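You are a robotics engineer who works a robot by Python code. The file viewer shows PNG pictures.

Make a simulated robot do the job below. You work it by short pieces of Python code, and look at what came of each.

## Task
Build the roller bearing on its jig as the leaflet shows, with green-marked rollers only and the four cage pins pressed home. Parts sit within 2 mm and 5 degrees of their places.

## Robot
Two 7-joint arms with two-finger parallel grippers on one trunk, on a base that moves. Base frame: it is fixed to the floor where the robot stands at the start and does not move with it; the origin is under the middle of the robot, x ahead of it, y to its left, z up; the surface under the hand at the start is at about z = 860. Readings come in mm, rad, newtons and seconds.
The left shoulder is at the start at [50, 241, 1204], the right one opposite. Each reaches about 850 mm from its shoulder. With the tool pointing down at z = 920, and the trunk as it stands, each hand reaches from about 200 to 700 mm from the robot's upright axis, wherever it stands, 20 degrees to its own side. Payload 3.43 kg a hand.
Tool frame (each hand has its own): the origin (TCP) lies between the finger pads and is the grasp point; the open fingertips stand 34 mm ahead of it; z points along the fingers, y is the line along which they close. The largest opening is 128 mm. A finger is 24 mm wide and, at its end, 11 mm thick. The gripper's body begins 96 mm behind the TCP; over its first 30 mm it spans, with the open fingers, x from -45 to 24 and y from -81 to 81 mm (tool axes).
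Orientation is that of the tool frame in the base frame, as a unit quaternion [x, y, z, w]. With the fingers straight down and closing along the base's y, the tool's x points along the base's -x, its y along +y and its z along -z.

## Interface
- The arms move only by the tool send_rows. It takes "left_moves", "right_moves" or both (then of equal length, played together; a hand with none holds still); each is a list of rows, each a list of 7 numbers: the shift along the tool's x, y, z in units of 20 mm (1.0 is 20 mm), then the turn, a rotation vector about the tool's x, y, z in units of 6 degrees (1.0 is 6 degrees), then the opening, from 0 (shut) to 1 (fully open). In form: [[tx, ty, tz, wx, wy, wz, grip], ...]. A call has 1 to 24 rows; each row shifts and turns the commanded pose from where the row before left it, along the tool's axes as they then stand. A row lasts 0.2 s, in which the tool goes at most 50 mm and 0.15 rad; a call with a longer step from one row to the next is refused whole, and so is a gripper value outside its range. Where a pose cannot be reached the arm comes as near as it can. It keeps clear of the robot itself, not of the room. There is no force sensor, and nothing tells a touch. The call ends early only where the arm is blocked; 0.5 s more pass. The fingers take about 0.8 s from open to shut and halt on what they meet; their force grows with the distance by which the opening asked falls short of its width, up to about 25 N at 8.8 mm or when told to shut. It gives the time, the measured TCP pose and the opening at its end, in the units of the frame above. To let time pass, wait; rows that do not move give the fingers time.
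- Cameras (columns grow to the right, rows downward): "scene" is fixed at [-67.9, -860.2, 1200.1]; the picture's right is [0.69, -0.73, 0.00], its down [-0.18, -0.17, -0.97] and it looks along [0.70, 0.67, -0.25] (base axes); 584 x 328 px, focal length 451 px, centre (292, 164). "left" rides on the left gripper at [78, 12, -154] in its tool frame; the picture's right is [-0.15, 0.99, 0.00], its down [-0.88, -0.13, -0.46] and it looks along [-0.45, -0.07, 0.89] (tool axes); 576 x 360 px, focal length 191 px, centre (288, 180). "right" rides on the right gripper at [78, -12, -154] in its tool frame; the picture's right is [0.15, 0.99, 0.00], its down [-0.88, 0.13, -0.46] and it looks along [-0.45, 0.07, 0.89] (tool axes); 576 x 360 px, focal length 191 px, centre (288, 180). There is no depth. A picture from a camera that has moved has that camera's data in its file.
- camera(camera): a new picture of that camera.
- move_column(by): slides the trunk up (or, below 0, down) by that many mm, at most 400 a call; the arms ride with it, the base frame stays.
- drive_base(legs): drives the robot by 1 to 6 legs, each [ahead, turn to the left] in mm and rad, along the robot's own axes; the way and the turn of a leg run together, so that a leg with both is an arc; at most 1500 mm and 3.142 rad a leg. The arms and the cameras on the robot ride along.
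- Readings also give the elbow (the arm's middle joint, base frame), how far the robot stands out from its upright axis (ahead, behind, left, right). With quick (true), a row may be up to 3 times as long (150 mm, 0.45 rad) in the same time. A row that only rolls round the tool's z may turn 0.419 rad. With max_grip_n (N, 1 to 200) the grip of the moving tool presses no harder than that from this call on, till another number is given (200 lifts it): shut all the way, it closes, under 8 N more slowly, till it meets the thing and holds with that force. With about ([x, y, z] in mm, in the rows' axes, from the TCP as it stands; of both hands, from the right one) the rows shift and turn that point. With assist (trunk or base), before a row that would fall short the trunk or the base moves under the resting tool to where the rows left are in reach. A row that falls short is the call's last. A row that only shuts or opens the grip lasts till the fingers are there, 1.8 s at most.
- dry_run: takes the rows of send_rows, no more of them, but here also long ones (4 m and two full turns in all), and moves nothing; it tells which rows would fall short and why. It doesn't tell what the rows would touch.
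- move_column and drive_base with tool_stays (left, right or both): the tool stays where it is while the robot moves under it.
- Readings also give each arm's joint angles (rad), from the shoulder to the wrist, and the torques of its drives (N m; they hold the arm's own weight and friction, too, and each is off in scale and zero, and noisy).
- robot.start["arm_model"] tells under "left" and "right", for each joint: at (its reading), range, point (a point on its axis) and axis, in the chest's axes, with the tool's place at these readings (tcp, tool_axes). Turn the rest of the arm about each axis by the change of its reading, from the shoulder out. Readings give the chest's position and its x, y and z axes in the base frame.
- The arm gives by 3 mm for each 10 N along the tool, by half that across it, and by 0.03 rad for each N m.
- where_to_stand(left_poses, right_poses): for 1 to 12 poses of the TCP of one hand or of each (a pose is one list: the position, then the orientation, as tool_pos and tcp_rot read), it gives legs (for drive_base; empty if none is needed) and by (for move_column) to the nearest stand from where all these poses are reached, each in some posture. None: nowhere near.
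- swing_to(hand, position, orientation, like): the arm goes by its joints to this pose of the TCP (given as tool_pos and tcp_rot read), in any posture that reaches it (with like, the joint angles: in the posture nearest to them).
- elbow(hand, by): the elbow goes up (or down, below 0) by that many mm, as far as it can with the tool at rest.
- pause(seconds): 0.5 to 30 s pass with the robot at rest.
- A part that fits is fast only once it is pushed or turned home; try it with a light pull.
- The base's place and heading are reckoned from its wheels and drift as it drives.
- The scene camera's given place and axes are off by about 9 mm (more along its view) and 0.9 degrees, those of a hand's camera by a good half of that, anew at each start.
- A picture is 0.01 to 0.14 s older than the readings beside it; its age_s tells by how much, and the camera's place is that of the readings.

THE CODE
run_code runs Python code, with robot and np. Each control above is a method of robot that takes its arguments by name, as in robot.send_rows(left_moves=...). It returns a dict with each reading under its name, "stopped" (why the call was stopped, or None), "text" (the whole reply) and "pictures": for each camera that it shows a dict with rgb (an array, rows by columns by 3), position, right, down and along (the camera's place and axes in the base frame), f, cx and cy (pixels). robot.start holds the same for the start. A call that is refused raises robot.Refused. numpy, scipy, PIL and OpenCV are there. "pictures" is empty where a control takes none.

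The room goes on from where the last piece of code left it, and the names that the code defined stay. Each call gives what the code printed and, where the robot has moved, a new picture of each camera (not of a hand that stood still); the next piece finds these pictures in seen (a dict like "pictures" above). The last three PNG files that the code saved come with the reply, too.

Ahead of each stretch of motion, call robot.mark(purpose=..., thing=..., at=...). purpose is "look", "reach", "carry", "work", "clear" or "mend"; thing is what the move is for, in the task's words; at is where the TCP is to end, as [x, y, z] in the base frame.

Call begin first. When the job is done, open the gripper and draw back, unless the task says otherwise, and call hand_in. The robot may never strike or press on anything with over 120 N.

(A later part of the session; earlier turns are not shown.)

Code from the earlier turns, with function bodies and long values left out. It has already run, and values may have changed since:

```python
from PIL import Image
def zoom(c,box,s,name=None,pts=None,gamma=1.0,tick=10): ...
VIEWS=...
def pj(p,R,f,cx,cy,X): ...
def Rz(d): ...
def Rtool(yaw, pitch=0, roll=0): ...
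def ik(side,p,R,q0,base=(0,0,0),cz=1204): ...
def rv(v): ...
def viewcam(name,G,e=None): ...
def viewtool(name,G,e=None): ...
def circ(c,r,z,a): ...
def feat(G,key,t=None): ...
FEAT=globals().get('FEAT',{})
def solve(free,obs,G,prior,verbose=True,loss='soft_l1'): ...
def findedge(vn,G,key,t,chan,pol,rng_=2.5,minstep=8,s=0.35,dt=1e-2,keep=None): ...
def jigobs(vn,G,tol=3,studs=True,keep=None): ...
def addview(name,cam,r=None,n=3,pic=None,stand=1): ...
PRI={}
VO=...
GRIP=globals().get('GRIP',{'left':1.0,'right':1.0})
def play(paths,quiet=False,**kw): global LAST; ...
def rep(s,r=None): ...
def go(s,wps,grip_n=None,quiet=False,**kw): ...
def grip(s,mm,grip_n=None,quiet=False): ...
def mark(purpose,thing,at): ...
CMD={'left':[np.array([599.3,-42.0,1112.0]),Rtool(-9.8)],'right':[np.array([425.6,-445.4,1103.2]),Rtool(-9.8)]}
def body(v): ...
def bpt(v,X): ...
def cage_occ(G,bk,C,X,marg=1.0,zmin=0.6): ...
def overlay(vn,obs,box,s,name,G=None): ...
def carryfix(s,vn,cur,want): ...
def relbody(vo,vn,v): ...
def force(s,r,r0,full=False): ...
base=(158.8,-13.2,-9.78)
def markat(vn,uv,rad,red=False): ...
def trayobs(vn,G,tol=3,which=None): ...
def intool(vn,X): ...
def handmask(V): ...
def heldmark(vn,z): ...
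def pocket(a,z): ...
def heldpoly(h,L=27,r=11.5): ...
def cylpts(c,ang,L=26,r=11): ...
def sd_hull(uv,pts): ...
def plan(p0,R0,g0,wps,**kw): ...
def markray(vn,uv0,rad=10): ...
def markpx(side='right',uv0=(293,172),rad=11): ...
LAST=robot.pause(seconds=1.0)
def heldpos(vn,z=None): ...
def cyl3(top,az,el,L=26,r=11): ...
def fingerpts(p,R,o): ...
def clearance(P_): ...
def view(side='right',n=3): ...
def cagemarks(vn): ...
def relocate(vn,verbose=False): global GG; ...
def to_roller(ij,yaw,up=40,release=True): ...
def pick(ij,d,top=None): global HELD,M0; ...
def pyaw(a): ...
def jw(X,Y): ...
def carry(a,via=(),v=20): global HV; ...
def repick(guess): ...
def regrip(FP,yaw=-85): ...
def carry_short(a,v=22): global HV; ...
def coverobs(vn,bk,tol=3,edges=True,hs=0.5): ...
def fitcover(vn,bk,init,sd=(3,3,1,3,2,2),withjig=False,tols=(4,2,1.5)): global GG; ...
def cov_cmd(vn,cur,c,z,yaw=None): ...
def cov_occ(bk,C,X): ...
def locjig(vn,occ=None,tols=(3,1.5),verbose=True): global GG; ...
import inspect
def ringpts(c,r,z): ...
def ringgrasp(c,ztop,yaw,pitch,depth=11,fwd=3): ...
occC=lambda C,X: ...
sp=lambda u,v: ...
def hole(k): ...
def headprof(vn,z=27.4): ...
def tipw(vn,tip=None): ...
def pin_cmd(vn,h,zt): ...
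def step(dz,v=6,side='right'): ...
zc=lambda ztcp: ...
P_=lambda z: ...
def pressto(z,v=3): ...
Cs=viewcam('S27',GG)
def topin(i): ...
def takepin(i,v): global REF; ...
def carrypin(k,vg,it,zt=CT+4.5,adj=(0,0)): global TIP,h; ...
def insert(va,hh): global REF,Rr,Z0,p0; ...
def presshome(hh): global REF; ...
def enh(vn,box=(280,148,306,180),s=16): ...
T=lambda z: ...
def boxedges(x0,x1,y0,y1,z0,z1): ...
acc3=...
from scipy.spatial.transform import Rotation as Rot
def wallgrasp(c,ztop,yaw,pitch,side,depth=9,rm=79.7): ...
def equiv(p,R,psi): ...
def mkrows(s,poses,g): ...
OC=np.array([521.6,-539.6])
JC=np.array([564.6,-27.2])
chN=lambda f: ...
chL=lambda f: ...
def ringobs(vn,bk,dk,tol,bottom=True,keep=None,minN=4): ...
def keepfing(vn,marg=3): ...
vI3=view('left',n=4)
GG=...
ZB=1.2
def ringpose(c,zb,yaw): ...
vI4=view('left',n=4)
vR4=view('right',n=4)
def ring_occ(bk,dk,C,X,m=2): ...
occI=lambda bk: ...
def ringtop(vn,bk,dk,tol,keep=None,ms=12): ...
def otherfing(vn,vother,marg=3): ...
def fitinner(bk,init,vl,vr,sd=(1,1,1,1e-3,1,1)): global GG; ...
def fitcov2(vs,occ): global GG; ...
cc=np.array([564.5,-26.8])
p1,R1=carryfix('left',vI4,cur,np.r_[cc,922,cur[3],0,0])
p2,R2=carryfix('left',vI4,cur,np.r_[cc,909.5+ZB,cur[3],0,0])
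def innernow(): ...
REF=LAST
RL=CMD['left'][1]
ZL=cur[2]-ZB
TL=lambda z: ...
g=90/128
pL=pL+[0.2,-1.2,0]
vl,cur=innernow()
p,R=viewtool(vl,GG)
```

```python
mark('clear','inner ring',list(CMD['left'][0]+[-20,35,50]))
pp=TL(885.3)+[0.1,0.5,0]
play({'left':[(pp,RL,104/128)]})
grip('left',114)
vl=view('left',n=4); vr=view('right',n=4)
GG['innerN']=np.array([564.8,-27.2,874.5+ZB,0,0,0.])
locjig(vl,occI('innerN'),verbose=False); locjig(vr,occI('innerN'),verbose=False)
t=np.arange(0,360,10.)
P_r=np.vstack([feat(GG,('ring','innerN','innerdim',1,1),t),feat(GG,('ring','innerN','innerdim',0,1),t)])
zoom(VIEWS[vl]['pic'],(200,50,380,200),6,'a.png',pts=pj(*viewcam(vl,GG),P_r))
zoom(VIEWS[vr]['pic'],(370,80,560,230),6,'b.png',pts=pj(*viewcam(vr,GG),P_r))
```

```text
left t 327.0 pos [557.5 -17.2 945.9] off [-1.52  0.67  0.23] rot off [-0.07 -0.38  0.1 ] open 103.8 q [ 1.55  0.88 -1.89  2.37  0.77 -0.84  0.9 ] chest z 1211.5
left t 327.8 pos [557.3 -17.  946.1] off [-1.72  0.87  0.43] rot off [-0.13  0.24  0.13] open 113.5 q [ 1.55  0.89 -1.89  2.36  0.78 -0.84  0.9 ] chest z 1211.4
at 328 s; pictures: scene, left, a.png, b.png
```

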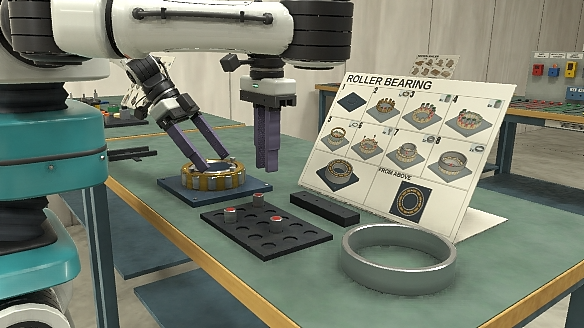

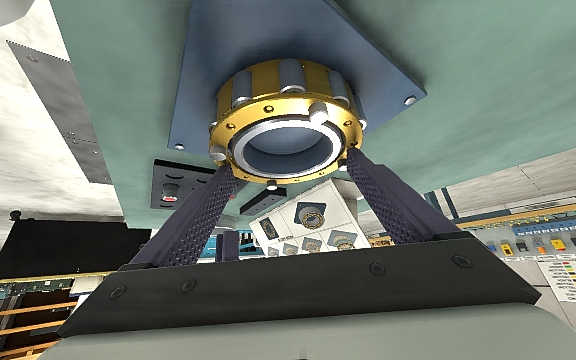

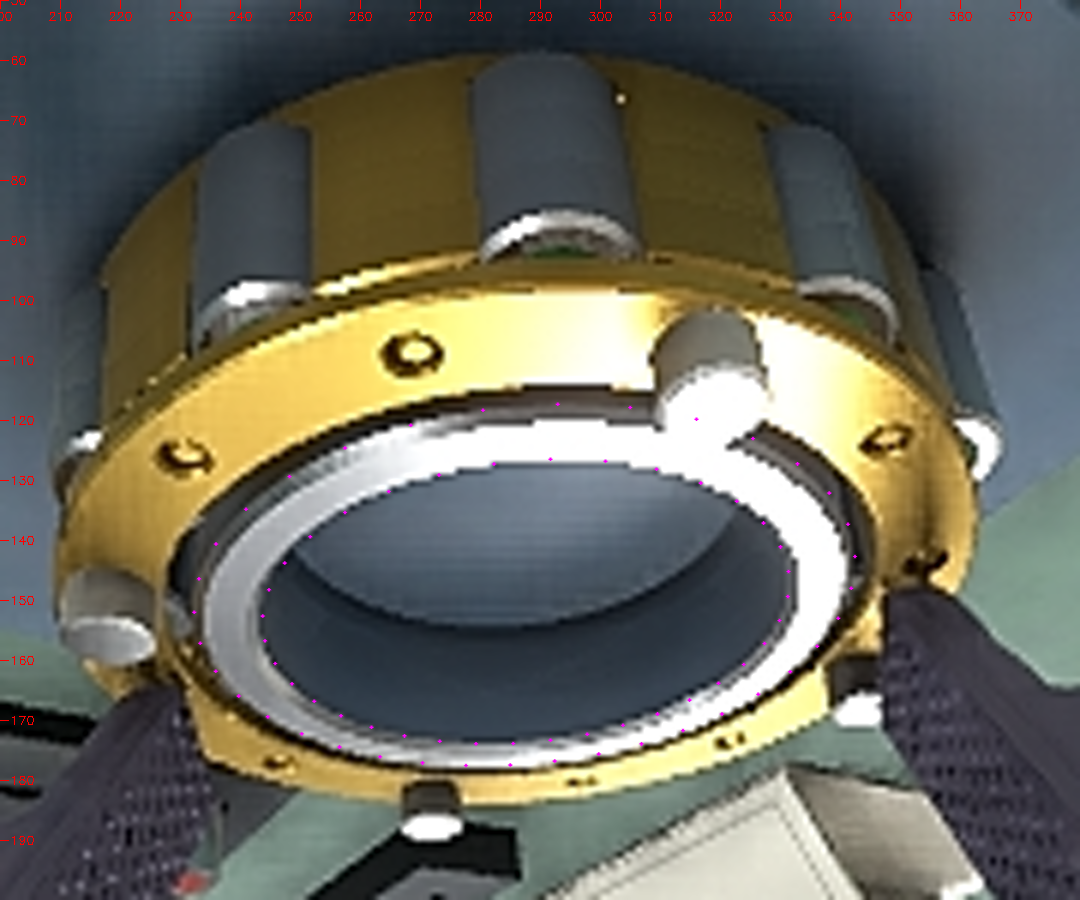

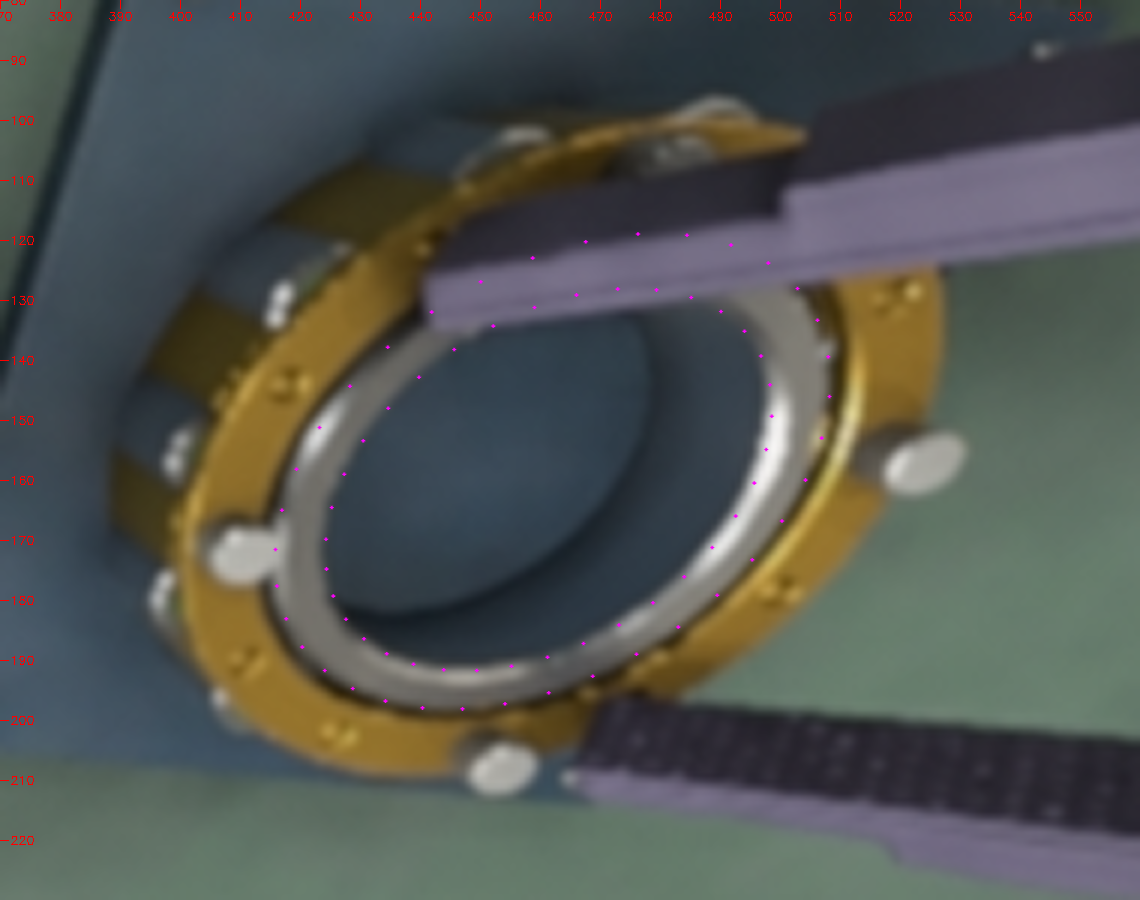

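```python
b3=np.r_[base[:2],0]; Qb=Rz(base[2])
Xw=b3+Qb@np.array([130,130,920.])
c2=[]
for v_,V in VIEWS.items():
    if v_[0]=='S' or v_ in('L0','R0','L1','R1'): continue
    try: C=viewcam(v_,GG)
    except Exception: continue
    for sg in(1,-1):
        X=b3+Qb@np.array([130,sg*130,920.]); d=(X-C[0])@C[1][:,2]
        if d>50:
            uv=np.asarray(pj(*C,X)).reshape(-1)
            if 10<uv[0]<566 and 10<uv[1]<240: c2.append((v_,sg,np.round(uv).tolist()))
print(c2)
def waist(fx,hw,r,z):
    a=np.radians(np.arange(0,91,15.)); P=[]
    for sg in(1,-1): P+= [[fx-r+r*np.cos(x),sg*(hw-r+r*np.sin(x)),z] for x in a]+[[x,sg*hw,z] for x in(-50,0,50)]
    P+=[[fx,y,z] for y in(-60,0,60)]
    return np.array(P)@Qb.T+b3
Wp=np.vstack([waist(142,165,60,z) for z in(880,990)])
zoom(acc3,(0,60,160,260),5,'a.png',tick=20,pts=pj(*Cs,Wp))
names=list(dict.fromkeys([c[0] for c in c2]))
names=names[::max(1,len(names)//4)][:4]
ims=[zoom(VIEWS[v_]['pic'],(0,0,576,360),1,None,tick=100,pts=[q for q,X in zip(pj(*viewcam(v_,GG),Wp),Wp) if (X-viewcam(v_,GG)[0])@viewcam(v_,GG)[1][:,2]>50 and abs(q).max()<2000]) for v_ in names]
while len(ims)<4: ims.append(np.zeros_like(VIEWS['L0']['pic']['rgb']))
print(names); Image.fromarray(np.vstack([np.hstack(ims[:2]),np.hstack(ims[2:])])).save('b.png')
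```

```text
[('R5', 1, [523.0, 123.0]), ('T', -1, [123.0, 168.0]), ('R10', -1, [86.0, 145.0]), ('R11', -1, [53.0, 156.0]), ('R12', 1, [44.0, 43.0]), ('R13', 1, [29.0, 43.0]), ('R15', -1, [104.0, 186.0]), ('R16', -1, [86.0, 200.0]), ('R17', -1, [29.0, 151.0]), ('R18', -1, [11.0, 153.0]), ('R119', -1, [83.0, 177.0]), ('R120', -1, [66.0, 194.0]), ('R124', -1, [49.0, 31.0]), ('R132', -1, [23.0, 129.0]), ('R151', 1, [532.0, 121.0]), ('L158', 1, [20.0, 67.0])]
['R5', 'R12', 'R17', 'R124']
at 328 s; pictures: a.png, b.png
```

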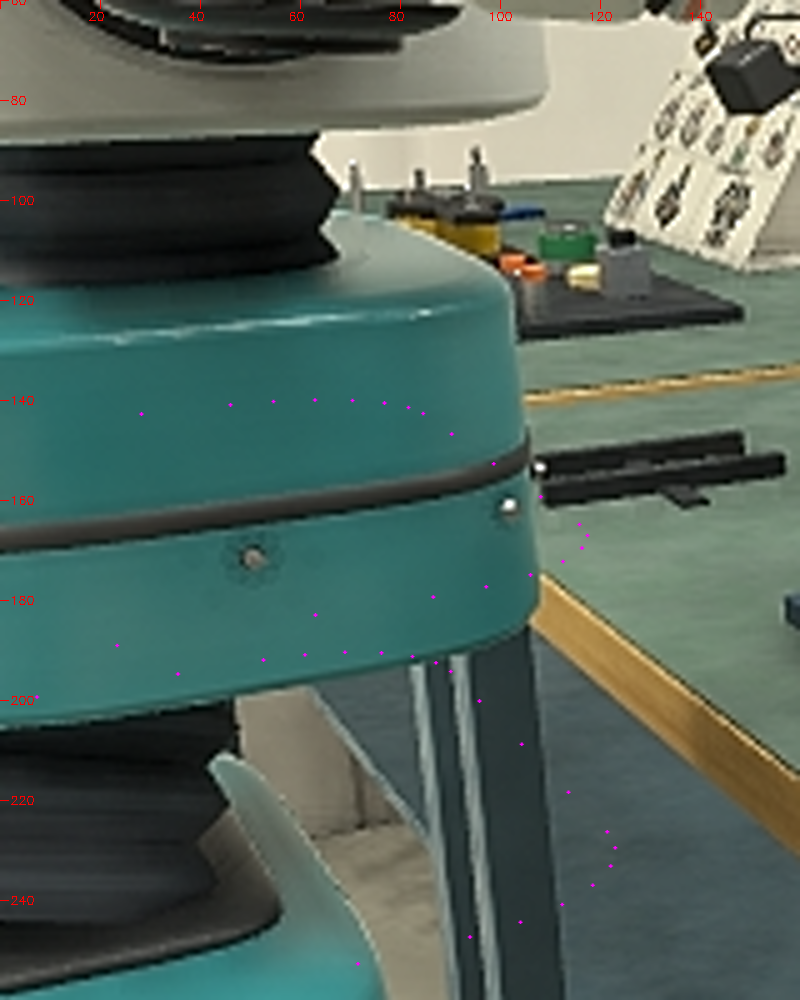

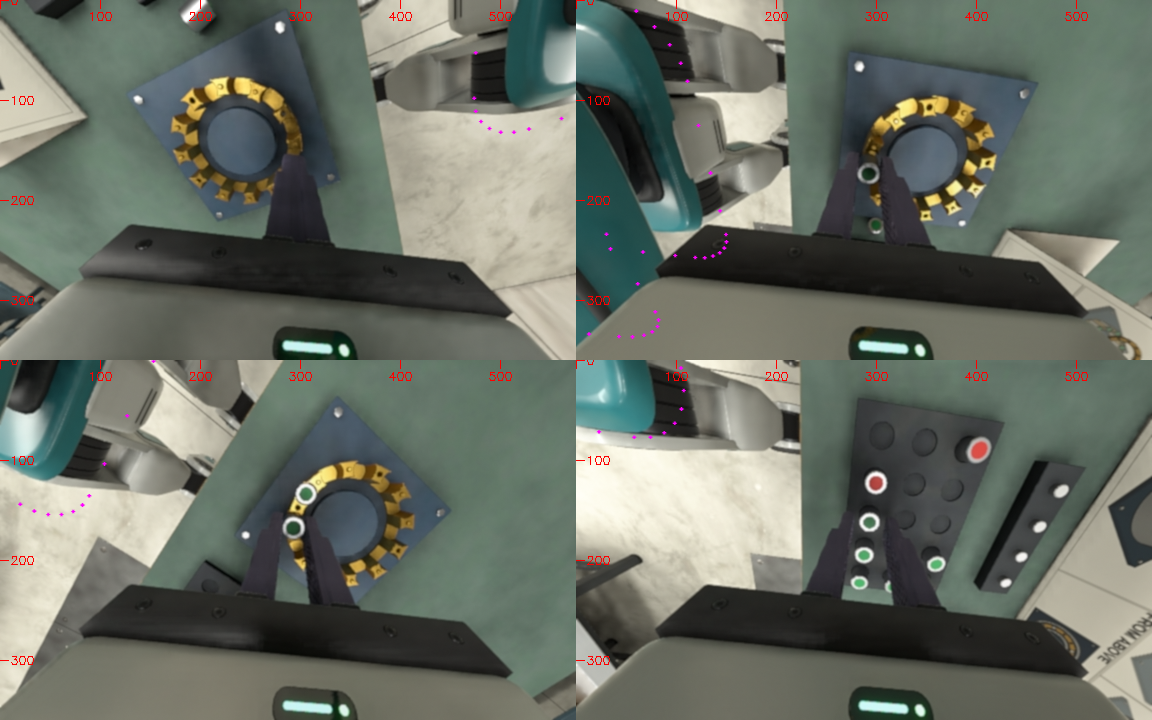

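```python
import dis
print(VIEWS['L0']['stand'],VIEWS['L205']['stand'],GG['stand0'],PRI.get('stand0'),PRI['e_L205'])
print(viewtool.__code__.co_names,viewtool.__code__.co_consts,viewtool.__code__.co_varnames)
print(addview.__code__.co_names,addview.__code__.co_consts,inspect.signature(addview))
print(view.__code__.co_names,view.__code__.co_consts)
dis.dis(viewtool)
print(LAST['right_elbow'],LAST['left_elbow'],LAST['stands out'],LAST['robot x, y, heading'],LAST['chest position'])
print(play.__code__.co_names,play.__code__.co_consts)
```

```text
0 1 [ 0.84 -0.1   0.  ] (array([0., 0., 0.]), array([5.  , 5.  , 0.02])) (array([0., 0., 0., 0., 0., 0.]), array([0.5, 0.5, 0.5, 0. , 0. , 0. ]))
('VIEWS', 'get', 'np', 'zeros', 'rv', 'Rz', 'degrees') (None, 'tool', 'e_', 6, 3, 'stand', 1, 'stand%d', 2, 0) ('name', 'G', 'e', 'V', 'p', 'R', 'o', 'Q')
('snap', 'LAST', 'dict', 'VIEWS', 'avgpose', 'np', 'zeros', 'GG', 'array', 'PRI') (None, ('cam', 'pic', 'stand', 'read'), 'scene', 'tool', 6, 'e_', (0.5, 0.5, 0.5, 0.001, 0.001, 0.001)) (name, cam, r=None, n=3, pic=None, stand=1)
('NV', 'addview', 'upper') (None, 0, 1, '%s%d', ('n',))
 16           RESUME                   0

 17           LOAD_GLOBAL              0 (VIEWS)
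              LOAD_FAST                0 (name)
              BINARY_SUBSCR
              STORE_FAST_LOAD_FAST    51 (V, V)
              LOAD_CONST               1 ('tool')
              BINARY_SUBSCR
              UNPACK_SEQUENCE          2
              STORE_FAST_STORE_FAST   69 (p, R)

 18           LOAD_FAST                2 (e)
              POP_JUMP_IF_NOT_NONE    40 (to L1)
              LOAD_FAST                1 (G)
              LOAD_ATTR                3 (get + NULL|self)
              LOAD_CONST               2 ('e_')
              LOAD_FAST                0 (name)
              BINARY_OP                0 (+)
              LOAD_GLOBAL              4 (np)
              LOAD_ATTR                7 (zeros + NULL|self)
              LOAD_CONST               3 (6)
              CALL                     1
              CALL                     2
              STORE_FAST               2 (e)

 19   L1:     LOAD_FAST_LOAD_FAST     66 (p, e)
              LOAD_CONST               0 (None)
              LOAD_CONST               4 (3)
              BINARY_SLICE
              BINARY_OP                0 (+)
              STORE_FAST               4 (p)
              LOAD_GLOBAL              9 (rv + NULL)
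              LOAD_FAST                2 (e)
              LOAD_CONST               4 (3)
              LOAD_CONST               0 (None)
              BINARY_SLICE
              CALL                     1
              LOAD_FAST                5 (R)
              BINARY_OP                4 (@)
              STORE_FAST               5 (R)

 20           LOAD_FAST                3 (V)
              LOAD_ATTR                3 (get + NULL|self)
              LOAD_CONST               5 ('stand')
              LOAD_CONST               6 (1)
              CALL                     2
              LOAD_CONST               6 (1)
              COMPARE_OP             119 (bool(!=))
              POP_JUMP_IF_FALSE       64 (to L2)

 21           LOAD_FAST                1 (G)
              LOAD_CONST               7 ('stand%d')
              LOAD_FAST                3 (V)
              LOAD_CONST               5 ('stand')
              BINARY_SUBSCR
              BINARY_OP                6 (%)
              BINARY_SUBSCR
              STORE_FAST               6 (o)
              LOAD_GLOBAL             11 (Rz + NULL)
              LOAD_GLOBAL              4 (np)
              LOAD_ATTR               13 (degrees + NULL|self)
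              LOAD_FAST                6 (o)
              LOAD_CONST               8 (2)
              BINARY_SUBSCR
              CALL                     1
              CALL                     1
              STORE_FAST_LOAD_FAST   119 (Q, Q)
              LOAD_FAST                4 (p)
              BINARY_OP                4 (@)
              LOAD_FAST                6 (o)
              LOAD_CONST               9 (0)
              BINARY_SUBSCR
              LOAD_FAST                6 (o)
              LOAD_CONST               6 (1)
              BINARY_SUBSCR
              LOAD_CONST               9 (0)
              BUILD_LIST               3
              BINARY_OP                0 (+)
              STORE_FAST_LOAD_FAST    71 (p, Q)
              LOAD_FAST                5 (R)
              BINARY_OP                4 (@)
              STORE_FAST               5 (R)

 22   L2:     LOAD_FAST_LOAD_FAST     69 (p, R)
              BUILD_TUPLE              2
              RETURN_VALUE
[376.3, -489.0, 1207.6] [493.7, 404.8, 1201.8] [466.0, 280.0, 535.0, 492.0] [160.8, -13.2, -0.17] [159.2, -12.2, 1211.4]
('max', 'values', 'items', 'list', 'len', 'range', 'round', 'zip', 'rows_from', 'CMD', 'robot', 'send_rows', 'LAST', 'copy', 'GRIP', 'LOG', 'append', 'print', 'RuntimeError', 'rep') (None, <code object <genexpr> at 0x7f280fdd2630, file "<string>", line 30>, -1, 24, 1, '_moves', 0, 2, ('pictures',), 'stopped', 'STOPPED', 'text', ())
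at 328 s; pictures: none, as the robot has not moved
```

```python
def wallgrasp(c,ztop,yaw,pitch,side,depth=None,rm=79.55):
    R=Rtool(yaw,pitch); lat=Rz(yaw)@np.array([0,side,0.]); hd=Rz(yaw)@np.array([1,0,0.])
    depth=depth or (9.5 if pitch else 8.5)
    g=np.r_[c[0],c[1],ztop-depth]+lat*rm
    if abs(pitch)<3: return g-R@np.array([0,0,34.]),R
    cn=R@np.array([12,0,34.]); a=np.radians(pitch); d=depth-1.5
    lo,hi=-d*np.tan(a),min(d/np.tan(a),24*np.cos(a))
    return g-cn-hd*(lo+hi)/2*.9,R
psi=-44; PL=25; Y1=-48
rf=lambda x,y,ps=psi:(np.r_[base[:2],0]+Rz(ps)@np.array([x,y,0.]))[:2]
print('ring in robot frame',(np.r_[OC-base[:2],0]@Rz(psi))[:2])
Wl=(np.r_[rf(420,40,base[2]),990.],Rtool(-14,PL))
MID=rf(440,-70)
L=[Wl];Rr_=[tuple(CMD['right'])]
for c_,zt,y in[(OC,940,Y1),(OC,898.2,Y1),(OC,940,Y1),(MID,975,Y1-10)]:
    L.append(equiv(*wallgrasp(c_,zt,y,PL,1),psi)); Rr_.append(equiv(*wallgrasp(c_,zt,y,0,-1),psi))
for c_,zt,y in[(JC,972,-45),(JC,921,-45)]:
    L.append(wallgrasp(c_,zt,y,PL,1)); Rr_.append(wallgrasp(c_,zt,y,0,-1))
r=robot.dry_run(left_moves=mkrows('left',L,.1),right_moves=mkrows('right',Rr_,.1)); print(r['text'][:900])
qL=np.array(LAST['left_joint angles']); qR=np.array(LAST['right_joint angles'])
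for i in range(len(L)): print(np.round(L[i][0]),ik('left',*L[i],qL,base)[0],np.round(Rr_[i][0]),ik('right',*Rr_[i],qR,base)[0])
print(MID, rf(440,-70,base[2]))
```

```text
ring in robot frame [ 626.64 -126.64]
every row is in reach
[579. -45. 990.] [ 1.73  0.4  -1.72  2.12  1.21 -1.46  1.69] [ 540. -235.  985.] [ 1.55  0.72 -1.49  1.96 -1.56  1.64 -1.87]
[ 765. -165.  966.] [ 1.56 -0.03 -1.64  1.03  1.22 -1.28  1.06] [ 736. -322.  965.] [ 1.55  0.36 -1.53  0.85 -1.61  1.58 -2.58]
[ 765. -165.  925.] [ 1.49 -0.04 -1.67  1.    1.17 -1.22  1.07] [ 736. -322.  924.] [ 1.48  0.35 -1.55  0.84 -1.63  1.51 -2.58]
[ 765. -165.  966.] [ 1.56 -0.03 -1.64  1.03  1.22 -1.28  1.06] [ 736. -322.  965.] [ 1.55  0.36 -1.53  0.85 -1.61  1.58 -2.58]
[ 604.  -80. 1001.] [ 1.74  0.36 -1.7   1.98  1.25 -1.37  1.43] [ 548. -230. 1000.] [ 1.58  0.69 -1.48  1.92 -1.53  1.66 -1.67]
[614.  36. 998.] [ 1.77  0.87 -1.76  2.19  1.35 -1.14  0.77] [508. -83. 998.] [ 1.6   0.29 -1.5   1.91 -1.52  1.63 -0.9 ]
[614.  36. 947.] [ 1.68  0.86 -1.85  2.18  1.2  -1.05  0.82] [508. -83. 946.] [ 1.47  0.29 -1.54  1.91 -1.66  1.6  -0.91]
[ 426.68 -369.2 ] [ 580.52 -156.92]
at 328 s; pictures: scene
```

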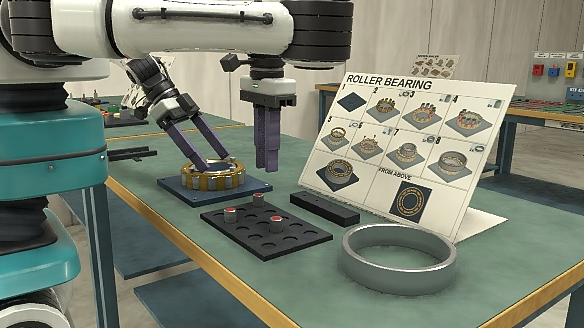

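```python
p=CMD['left'][0].copy()
mark('clear','inner ring',list(Wl[0]))
go('left',[(p+[0,0,22],None,None),(p+[6,-8,40],Rtool(-50,37),100),(Wl[0],Wl[1],24)],v=22)
def chest(r):
    A=np.array(r['chest axes']); return np.array(r['chest position']),np.degrees(np.arctan2(A[0][1],A[0][0]))
def turn(deg):
    global LAST
    r0=LAST; r=robot.drive_base(legs=[[0,float(np.radians(deg))]]); print(r['stopped']); LAST=r
    c0,h0=chest(r0); c1,h1=chest(r); Q=Rz(h1-h0); print('chest',c0,h0,'->',c1,h1,r['robot x, y, heading'])
    for s in('left','right'):
        q=Q@(CMD[s][0]-c0)+c1; q[2]=CMD[s][0][2]
        CMD[s]=[q,Q@CMD[s][1]]; rep(s)
    return r
mark('reach','outer ring',list(wallgrasp(OC,898.2,Y1,0,-1)[0]))
r=turn(psi-base[2])
```

```text
left t 330.0 pos [579.  -44.3 992.5] off [-0.49  0.82  2.5 ] rot off [0.11 0.22 0.37] open 24.5 q [ 1.68  0.41 -1.67  2.12  1.2  -1.51  1.68] chest z 1203.9
None
chest [ 158.8  -12.8 1203.9] -9.828746447554774 -> [ 158.5  -12.6 1203.9] -42.88070293378425 [158.6, -10.1, -0.752]
left t 332.1 pos [ 492.5 -268.5  991.9] off [-0.98  0.64  1.9 ] rot off [0.05 0.05 0.11] open 24.5 q [ 1.68  0.41 -1.67  2.12  1.19 -1.51  1.67] chest z 1203.9
right t 332.1 pos [ 355.4 -405.8  985.7] off [-1.43  0.95  0.7 ] rot off [ 0.02 -0.26  0.13] open 23.8 q [ 1.54  0.72 -1.48  1.96 -1.56  1.64 -1.87] chest z 1203.9
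at 332 s; pictures: scene, right, left
```

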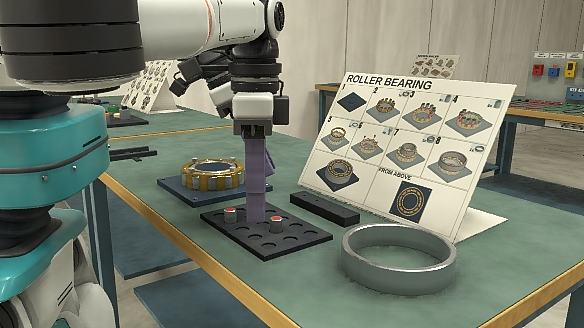

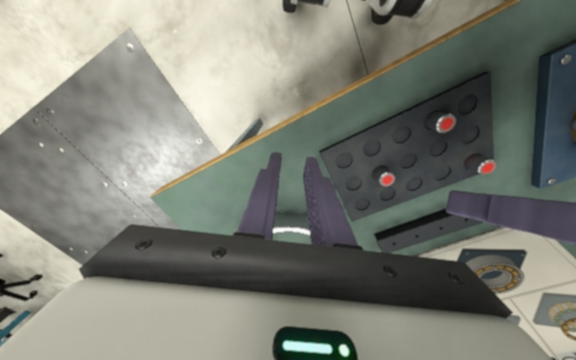

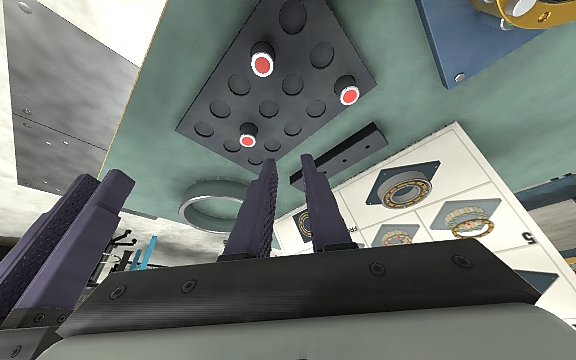

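```python
STAND=2
GG['stand2']=np.zeros(3); PRI['stand2']=(np.zeros(3),np.array([20,20,.04]))
def viewS(side,n=3):
    v_=view(side,n=n); VIEWS[v_]['stand']=STAND; return v_
v1=viewS('left'); v2=viewS('right')
def redobs(vn,tol):
    C=viewcam(vn,GG); o=[]
    for k in('r03','r11','r24'):
        X=np.r_[GG[k],GG['rz']]; d=(X-C[0])@C[1][:,2]
        if d<50: continue
        uv=np.asarray(pj(*C,X)).reshape(-1)
        if not(10<uv[0]<566 and 10<uv[1]<240): continue
        q=markat(vn,uv,191/d*11+tol,red=True)
        print(vn,k,uv,q)
    return o
print(VO[vR4][-1], [o['key'] for o in VO[vR4]])
redobs(v1,4); redobs(v2,4); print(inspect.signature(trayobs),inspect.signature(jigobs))
```

```text
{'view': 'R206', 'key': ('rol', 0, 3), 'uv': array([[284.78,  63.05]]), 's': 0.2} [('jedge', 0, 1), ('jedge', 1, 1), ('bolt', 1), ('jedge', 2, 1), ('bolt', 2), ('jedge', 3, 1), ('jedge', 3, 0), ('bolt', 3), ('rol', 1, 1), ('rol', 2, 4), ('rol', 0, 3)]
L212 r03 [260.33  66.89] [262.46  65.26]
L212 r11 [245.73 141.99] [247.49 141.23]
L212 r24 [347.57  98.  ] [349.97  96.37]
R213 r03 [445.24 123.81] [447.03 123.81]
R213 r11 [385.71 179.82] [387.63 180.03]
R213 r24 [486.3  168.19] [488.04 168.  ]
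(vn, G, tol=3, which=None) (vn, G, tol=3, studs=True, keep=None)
at 332 s; pictures: none, as the robot has not moved
```

```python
def redobs(vn,tol):
    C=viewcam(vn,GG); o=[]
    for k in('r03','r11','r24'):
        X=np.r_[GG[k],GG['rz']]; d=(X-C[0])@C[1][:,2]
        if d<50: continue
        uv=np.asarray(pj(*C,X)).reshape(-1)
        if not(10<uv[0]<566 and 10<uv[1]<240): continue
        q=markat(vn,uv,191/d*10+tol,red=True)
        if q is not None and np.linalg.norm(q-uv)<tol+1: o.append({'view':vn,'key':('rol',int(k[1]),int(k[2])),'uv':q[None],'s':.25})
    return o
def locstand(vs,occ=None,tols=(3,2,1.5),first=4):
    global GG
    ob=sum([redobs(v_,first) for v_ in vs],[])
    if ob: GG,SD=solve(['stand%d'%STAND],ob,GG,PRI,verbose=False)
    for tol in tols:
        ob=[]
        for v_ in vs:
            C=viewcam(v_,GG); kk=lambda X,uv:~cage_occ(GG,'cageJ',C,X,6,-50)&(~occ(C,X) if occ else True)
            VO[v_]=redobs(v_,tol)+jigobs(v_,GG,tol,studs=False,keep=kk); ob+=VO[v_]
        GG,SD=solve(['stand%d'%STAND]+['e_'+v_ for v_ in vs],ob,GG,PRI,verbose=tol==tols[-1])
    print('stand',GG['stand%d'%STAND][:2],np.degrees(GG['stand%d'%STAND][2]),[GG['e_'+v_][:3] for v_ in vs])
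locstand([v1,v2],occC)
def toread(X):
    o=GG['stand%d'%STAND]; return (np.asarray(X,float)-[o[0],o[1],0])@Rz(np.degrees(o[2]))
print('outer ring in reading frame',toread(np.r_[OC,0]))
t=np.arange(0,360,8.)
zoom(VIEWS[v1]['pic'],(165,150,275,240),10,'a.png',pts=pj(*viewcam(v1,GG),np.vstack([feat(GG,('ring','outer0','outerdim',io,1),t) for io in(0,1)])))
```

```text
rms px {'L212:rol': (0.1, 6), 'L212:jedge': (0.19, 28), 'L212:bolt': (0.97, 2), 'R213:rol': (0.11, 6), 'R213:jedge': (0.13, 45), 'R213:bolt': (0.25, 4)}
stand [0.3  0.54] -0.3428374078848668 [array([ 0.26, -0.28, -0.22]), array([-0.26,  0.28,  0.2 ])]
outer ring in reading frame [ 524.52 -537.01    0.  ]
at 332 s; pictures: a.png
```

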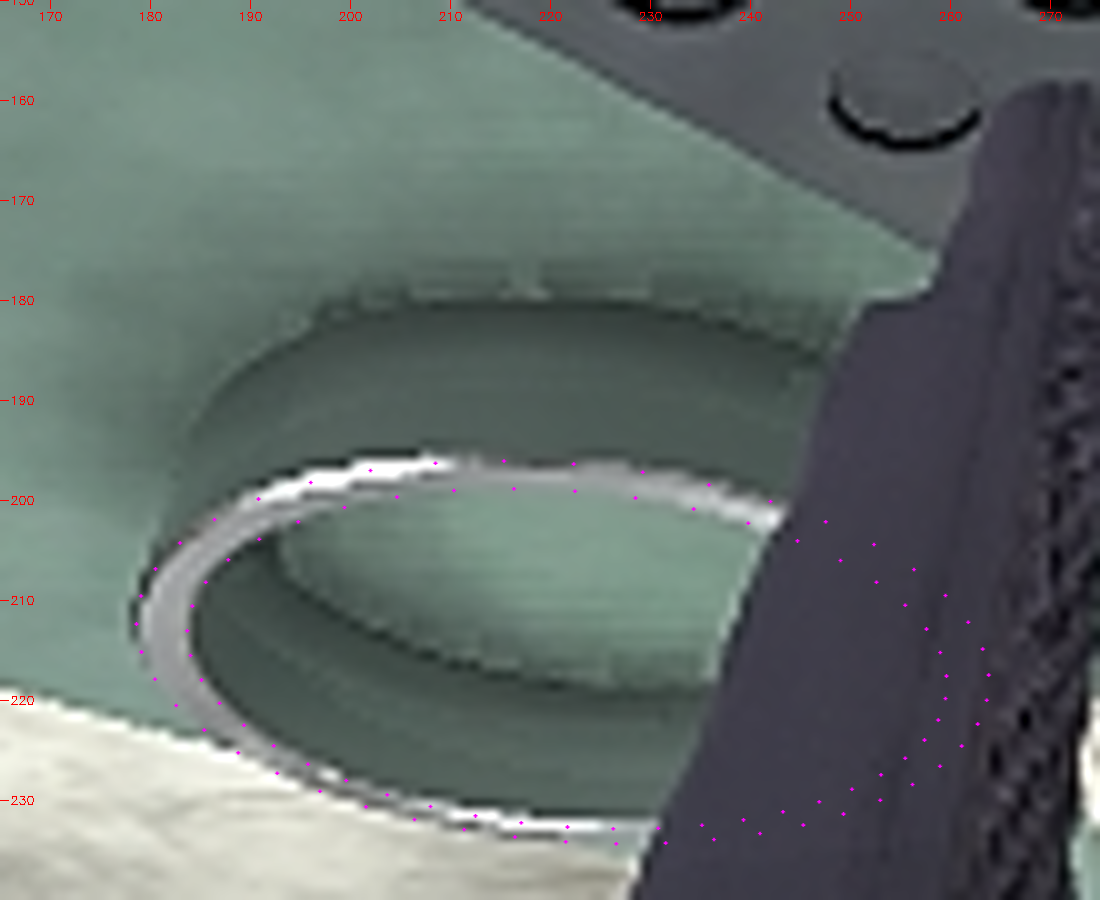

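```python
from scipy.spatial.transform import Slerp
from scipy.ndimage import gaussian_filter1d
def path2(wps,v=25,acc=9,sm=8):
    """wps: list of (poseL,poseR); rounded corners, one common trapezoid profile"""
    K=[(tuple(CMD['left']),tuple(CMD['right']))]+list(wps); d=[0]
    for a,b in zip(K[:-1],K[1:]):
        d.append(d[-1]+max(1e-3,*[max(np.linalg.norm(b[i][0]-a[i][0]),Rot.from_matrix(a[i][1].T@b[i][1]).magnitude()*250) for i in(0,1)]))
    d=np.array(d); Ltot=d[-1]; s=np.linspace(0,Ltot,max(int(Ltot*2),8)+1); out={}
    n=1
    while True:
        k=np.arange(1,n+1); st=np.minimum(np.minimum(k,n+1-k)*acc,v)
        if st.sum()>=Ltot: break
        n+=1
    ss=np.minimum(np.cumsum(st)*Ltot/st.sum(),Ltot)
    for i,side in enumerate(('left','right')):
        P=np.array([k_[i][0] for k_ in K]); Pd=np.c_[[np.interp(s,d,P[:,j]) for j in range(3)]].T
        if sm and len(K)>2:
            m=min(len(s)-1,int(sm*8)); ext=np.vstack([2*Pd[0]-Pd[m:0:-1],Pd,2*Pd[-1]-Pd[-2:-m-2:-1]]); Pd=gaussian_filter1d(ext,sm*2,axis=0)[m:-m]
        Rs=Slerp(d,Rot.from_matrix([k_[i][1] for k_ in K]))(ss).as_matrix()
        out[side]=[(np.array([np.interp(x,s,Pd[:,j]) for j in range(3)]) if x<Ltot-1e-6 else P[-1].copy(),Rr_,GRIP[side]) for x,Rr_ in zip(ss,Rs)]
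    return out
OCr=toread(np.r_[OC,0])[:2]
hl=wallgrasp(OCr,898.2+21,Y1,PL,1); hr_=wallgrasp(OCr,898.2+21,Y1,0,-1)
up=lambda ps,dz,back=0:(ps[0]+[0,0,dz]-Rz(Y1)@np.array([back,0,0.]),ps[1])
P2=path2([(up(hl,14,12),up(hr_,14,12)),(hl,hr_)],v=32,sm=4)
print(len(P2['left']),np.round(hl[0]),np.round(hr_[0]),min(np.linalg.norm(a[0]-b[0]) for a,b in zip(P2['left'],P2['right'])))
play(P2)
v1=viewS('left',4); v2=viewS('right',4)
t=np.arange(0,360,8.); Pr=np.vstack([feat(GG,('ring','outer0','outerdim',io,1),t) for io in(0,1)])
zoom(VIEWS[v1]['pic'],(100,60,360,240),5,'a.png',pts=pj(*viewcam(v1,GG),Pr))
zoom(VIEWS[v2]['pic'],(250,40,490,250),5,'b.png',pts=pj(*viewcam(v2,GG),Pr))
```

```text
10 [ 577. -477.  946.] [ 465. -590.  945.] 159.38791690598666
left t 335.1 pos [ 578.3 -475.2  947.8] off [1.04 1.5  2.21] rot off [0.07 0.21 0.15] open 24.5 q [ 1.56 -0.05 -1.68  1.    1.24 -1.24  1.05] chest z 1198.2
right t 335.1 pos [ 465.8 -589.5  945. ] off [0.39 0.74 0.3 ] rot off [ 0.21 -0.09  0.1 ] open 23.8 q [ 1.52  0.39 -1.53  0.88 -1.62  1.56 -2.56] chest z 1198.2
at 335 s; pictures: scene, right, left, a.png, b.png
```

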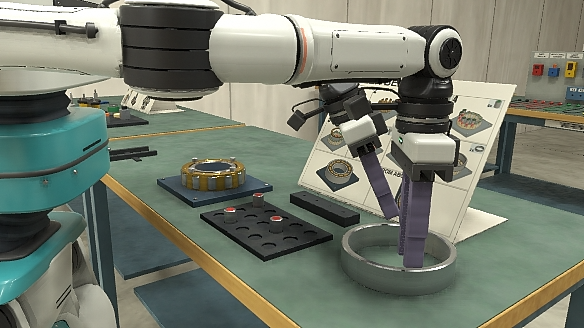

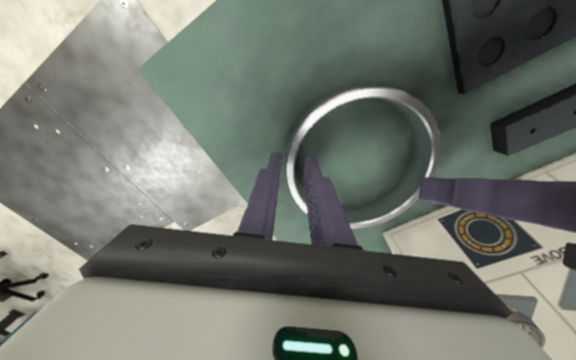

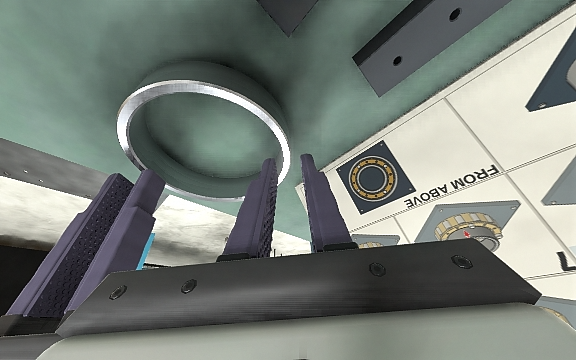

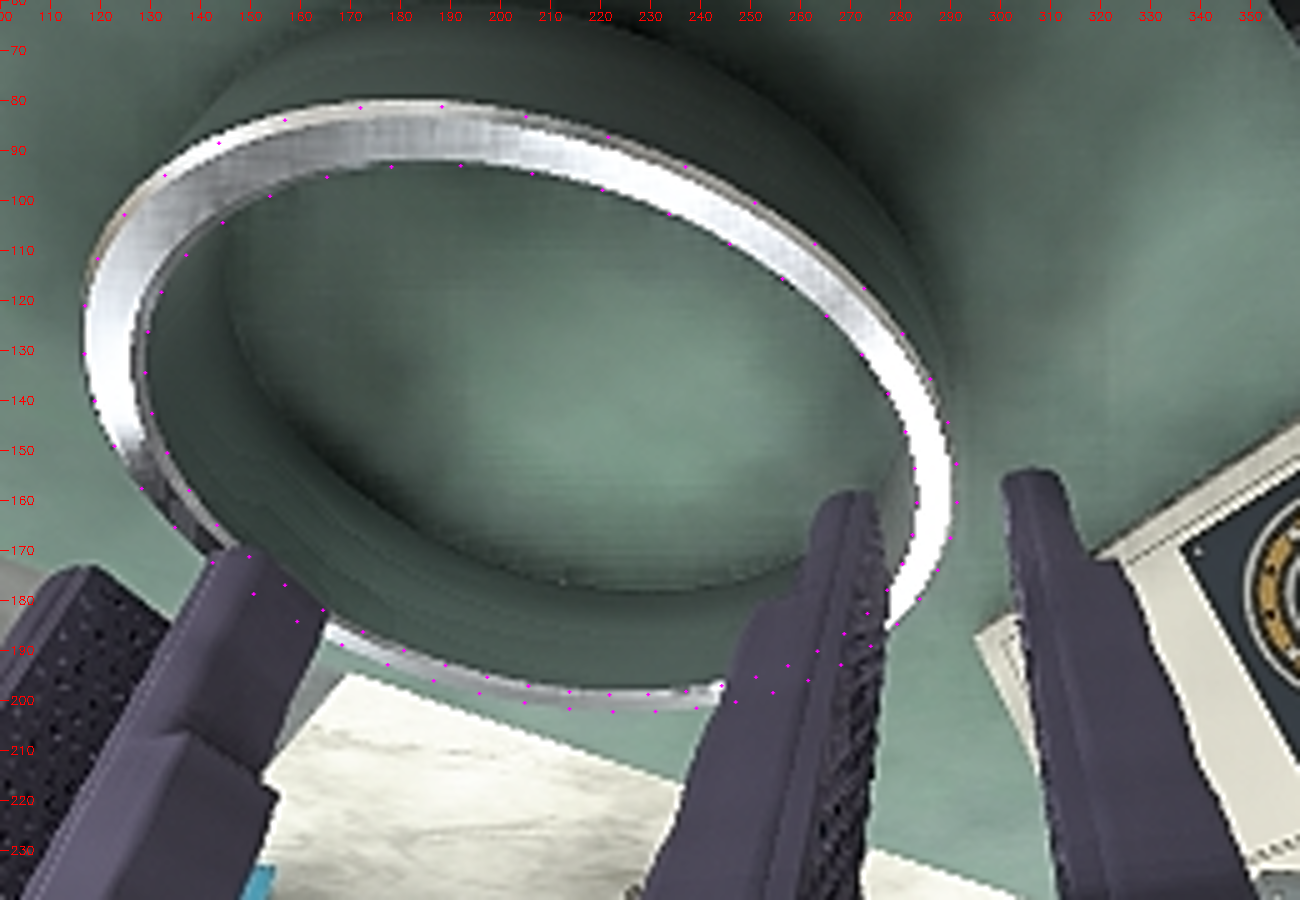

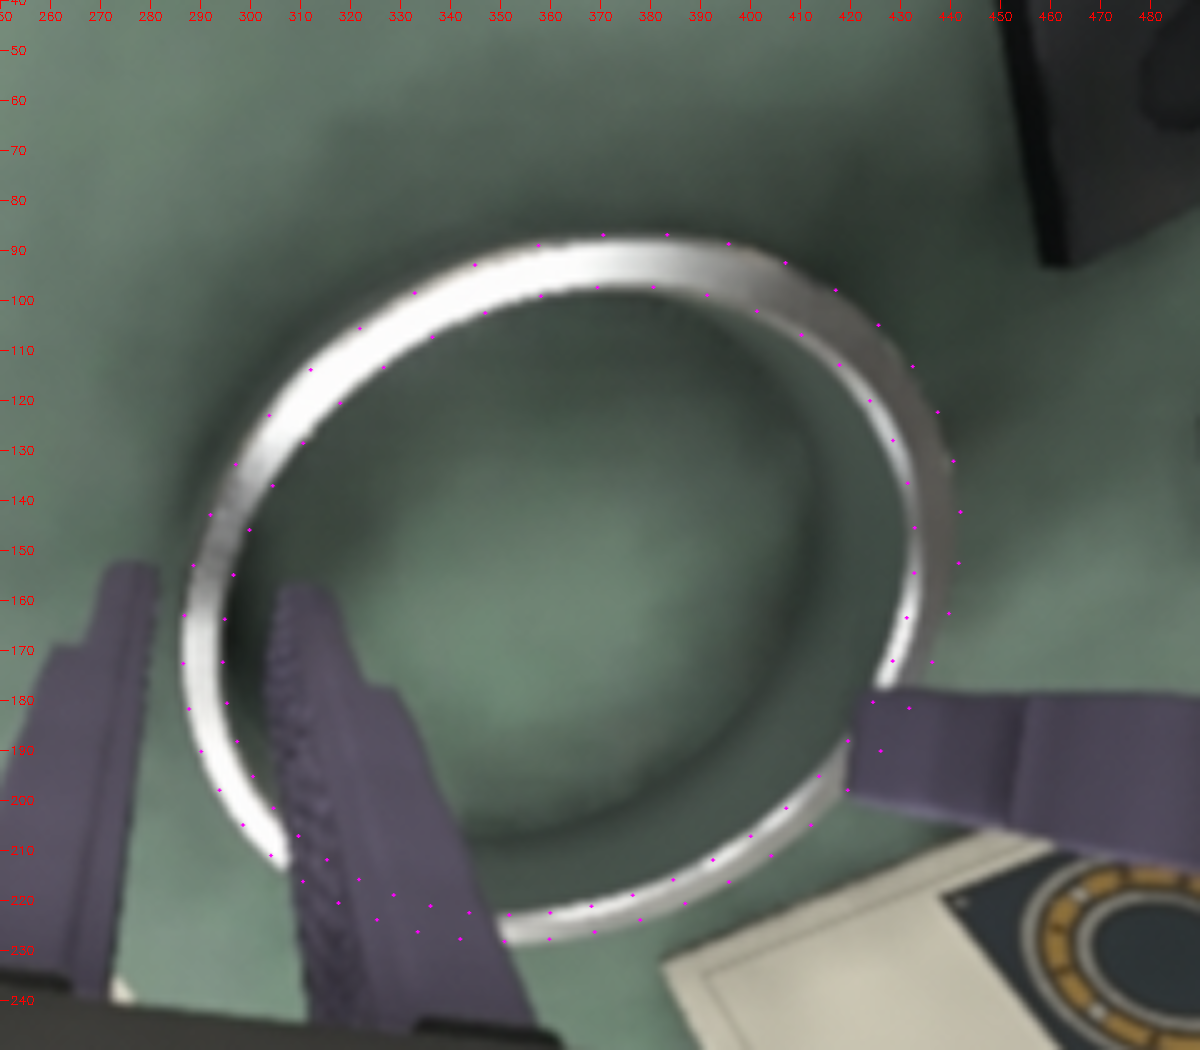

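```python
def _rim(G,key,t):
    _,bk,dk,io,w=key; ri,ro,h,c=G[dk]; r=(ri,ro)[io]; sg=(1,-1)[io]
    rr,z={0:(r,h-c),1:(r+sg*c,h),2:(r,c),3:(r+sg*c,0)}[w]     # 0/1 top chamfer ends, 2/3 bottom chamfer ends
    return bpt(G[bk],circ((0,0),rr,z,t))
FEAT['rim']=_rim
def rimobs(vn,bk,dk,tol,keep=None,ms=4,chan=None,step=4.):
    C=viewcam(vn,GG); t=np.arange(0,360,step); p,R=body(GG[bk]); c=(C[0]-p)@R; rad=circ((0,0),1,0,t); o=[]
    for io in(0,1):
        face=((c[None,:2]-rad[:,:2]*GG[dk][io])*rad[:,:2]).sum(1)*(1 if io else -1)/(c[2]-GG[dk][2])
        for w,m in((0,face>-1),(1,face<=-1)):
            if m.any(): o+=findedge(vn,GG,('rim',bk,dk,io,w),t[m],chan or chN,-1 if io else 1,tol,ms,keep=keep)
    return o
def both(a,b): return lambda X,uv:a(X,uv)&b(X,uv)
below=lambda X,uv:uv[:,1]<228
GG['odim']=np.array([75.5,84.5,38,1.5]); PRI['odim']=(GG['odim'].copy(),np.array([.4,.4,.01,.3]))
GG['out0']=np.r_[OC,860.2,0,0,0]; PRI['out0']=(GG['out0'].copy(),np.array([2,2,.3,1e-3,.05,.05]))
for v_ in(v1,v2): PRI['e_'+v_]=(np.zeros(6),np.array([1,1,1,.001,.001,.001]))
for tol in(3,2,1.5):
    ob=rimobs(v1,'out0','odim',tol,both(keepfing(v1),otherfing(v1,v2)))+rimobs(v2,'out0','odim',tol,both(keepfing(v2),otherfing(v2,v1)))
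    GG,SD=solve(['out0','odim','e_'+v1,'e_'+v2],ob,GG,PRI,verbose=tol==1.5)
print(GG['out0'],GG['odim'],SD['odim'],GG['e_'+v1][:3],GG['e_'+v2][:3])
zt=GG['out0'][2]+38
wl=wallgrasp(GG['out0'][:2],zt,Y1-.34,PL,1); wr=wallgrasp(GG['out0'][:2],zt,Y1-.34,0,-1)
dl=wl[0]-viewtool(v1,GG)[0]; dr=wr[0]-viewtool(v2,GG)[0]; print(dl,dr)
overlay(v1,ob,(100,60,320,220),6,'a.png'); overlay(v2,ob,(270,70,460,240),6,'b.png')
```

```text
rms px {'L214:rim': (0.29, 120), 'R215:rim': (0.53, 104)}
[ 521.31 -540.21  860.22    0.     -0.04    0.01] [75.18 84.89 38.    1.66] [0.2  0.22 0.01 0.24] [ 0.41 -0.21  0.08] [-0.34  0.36 -0.32]
[ -1.15  -1.57 -23.3 ] [ -0.8   -1.3  -21.48]
at 335 s; pictures: a.png, b.png
```

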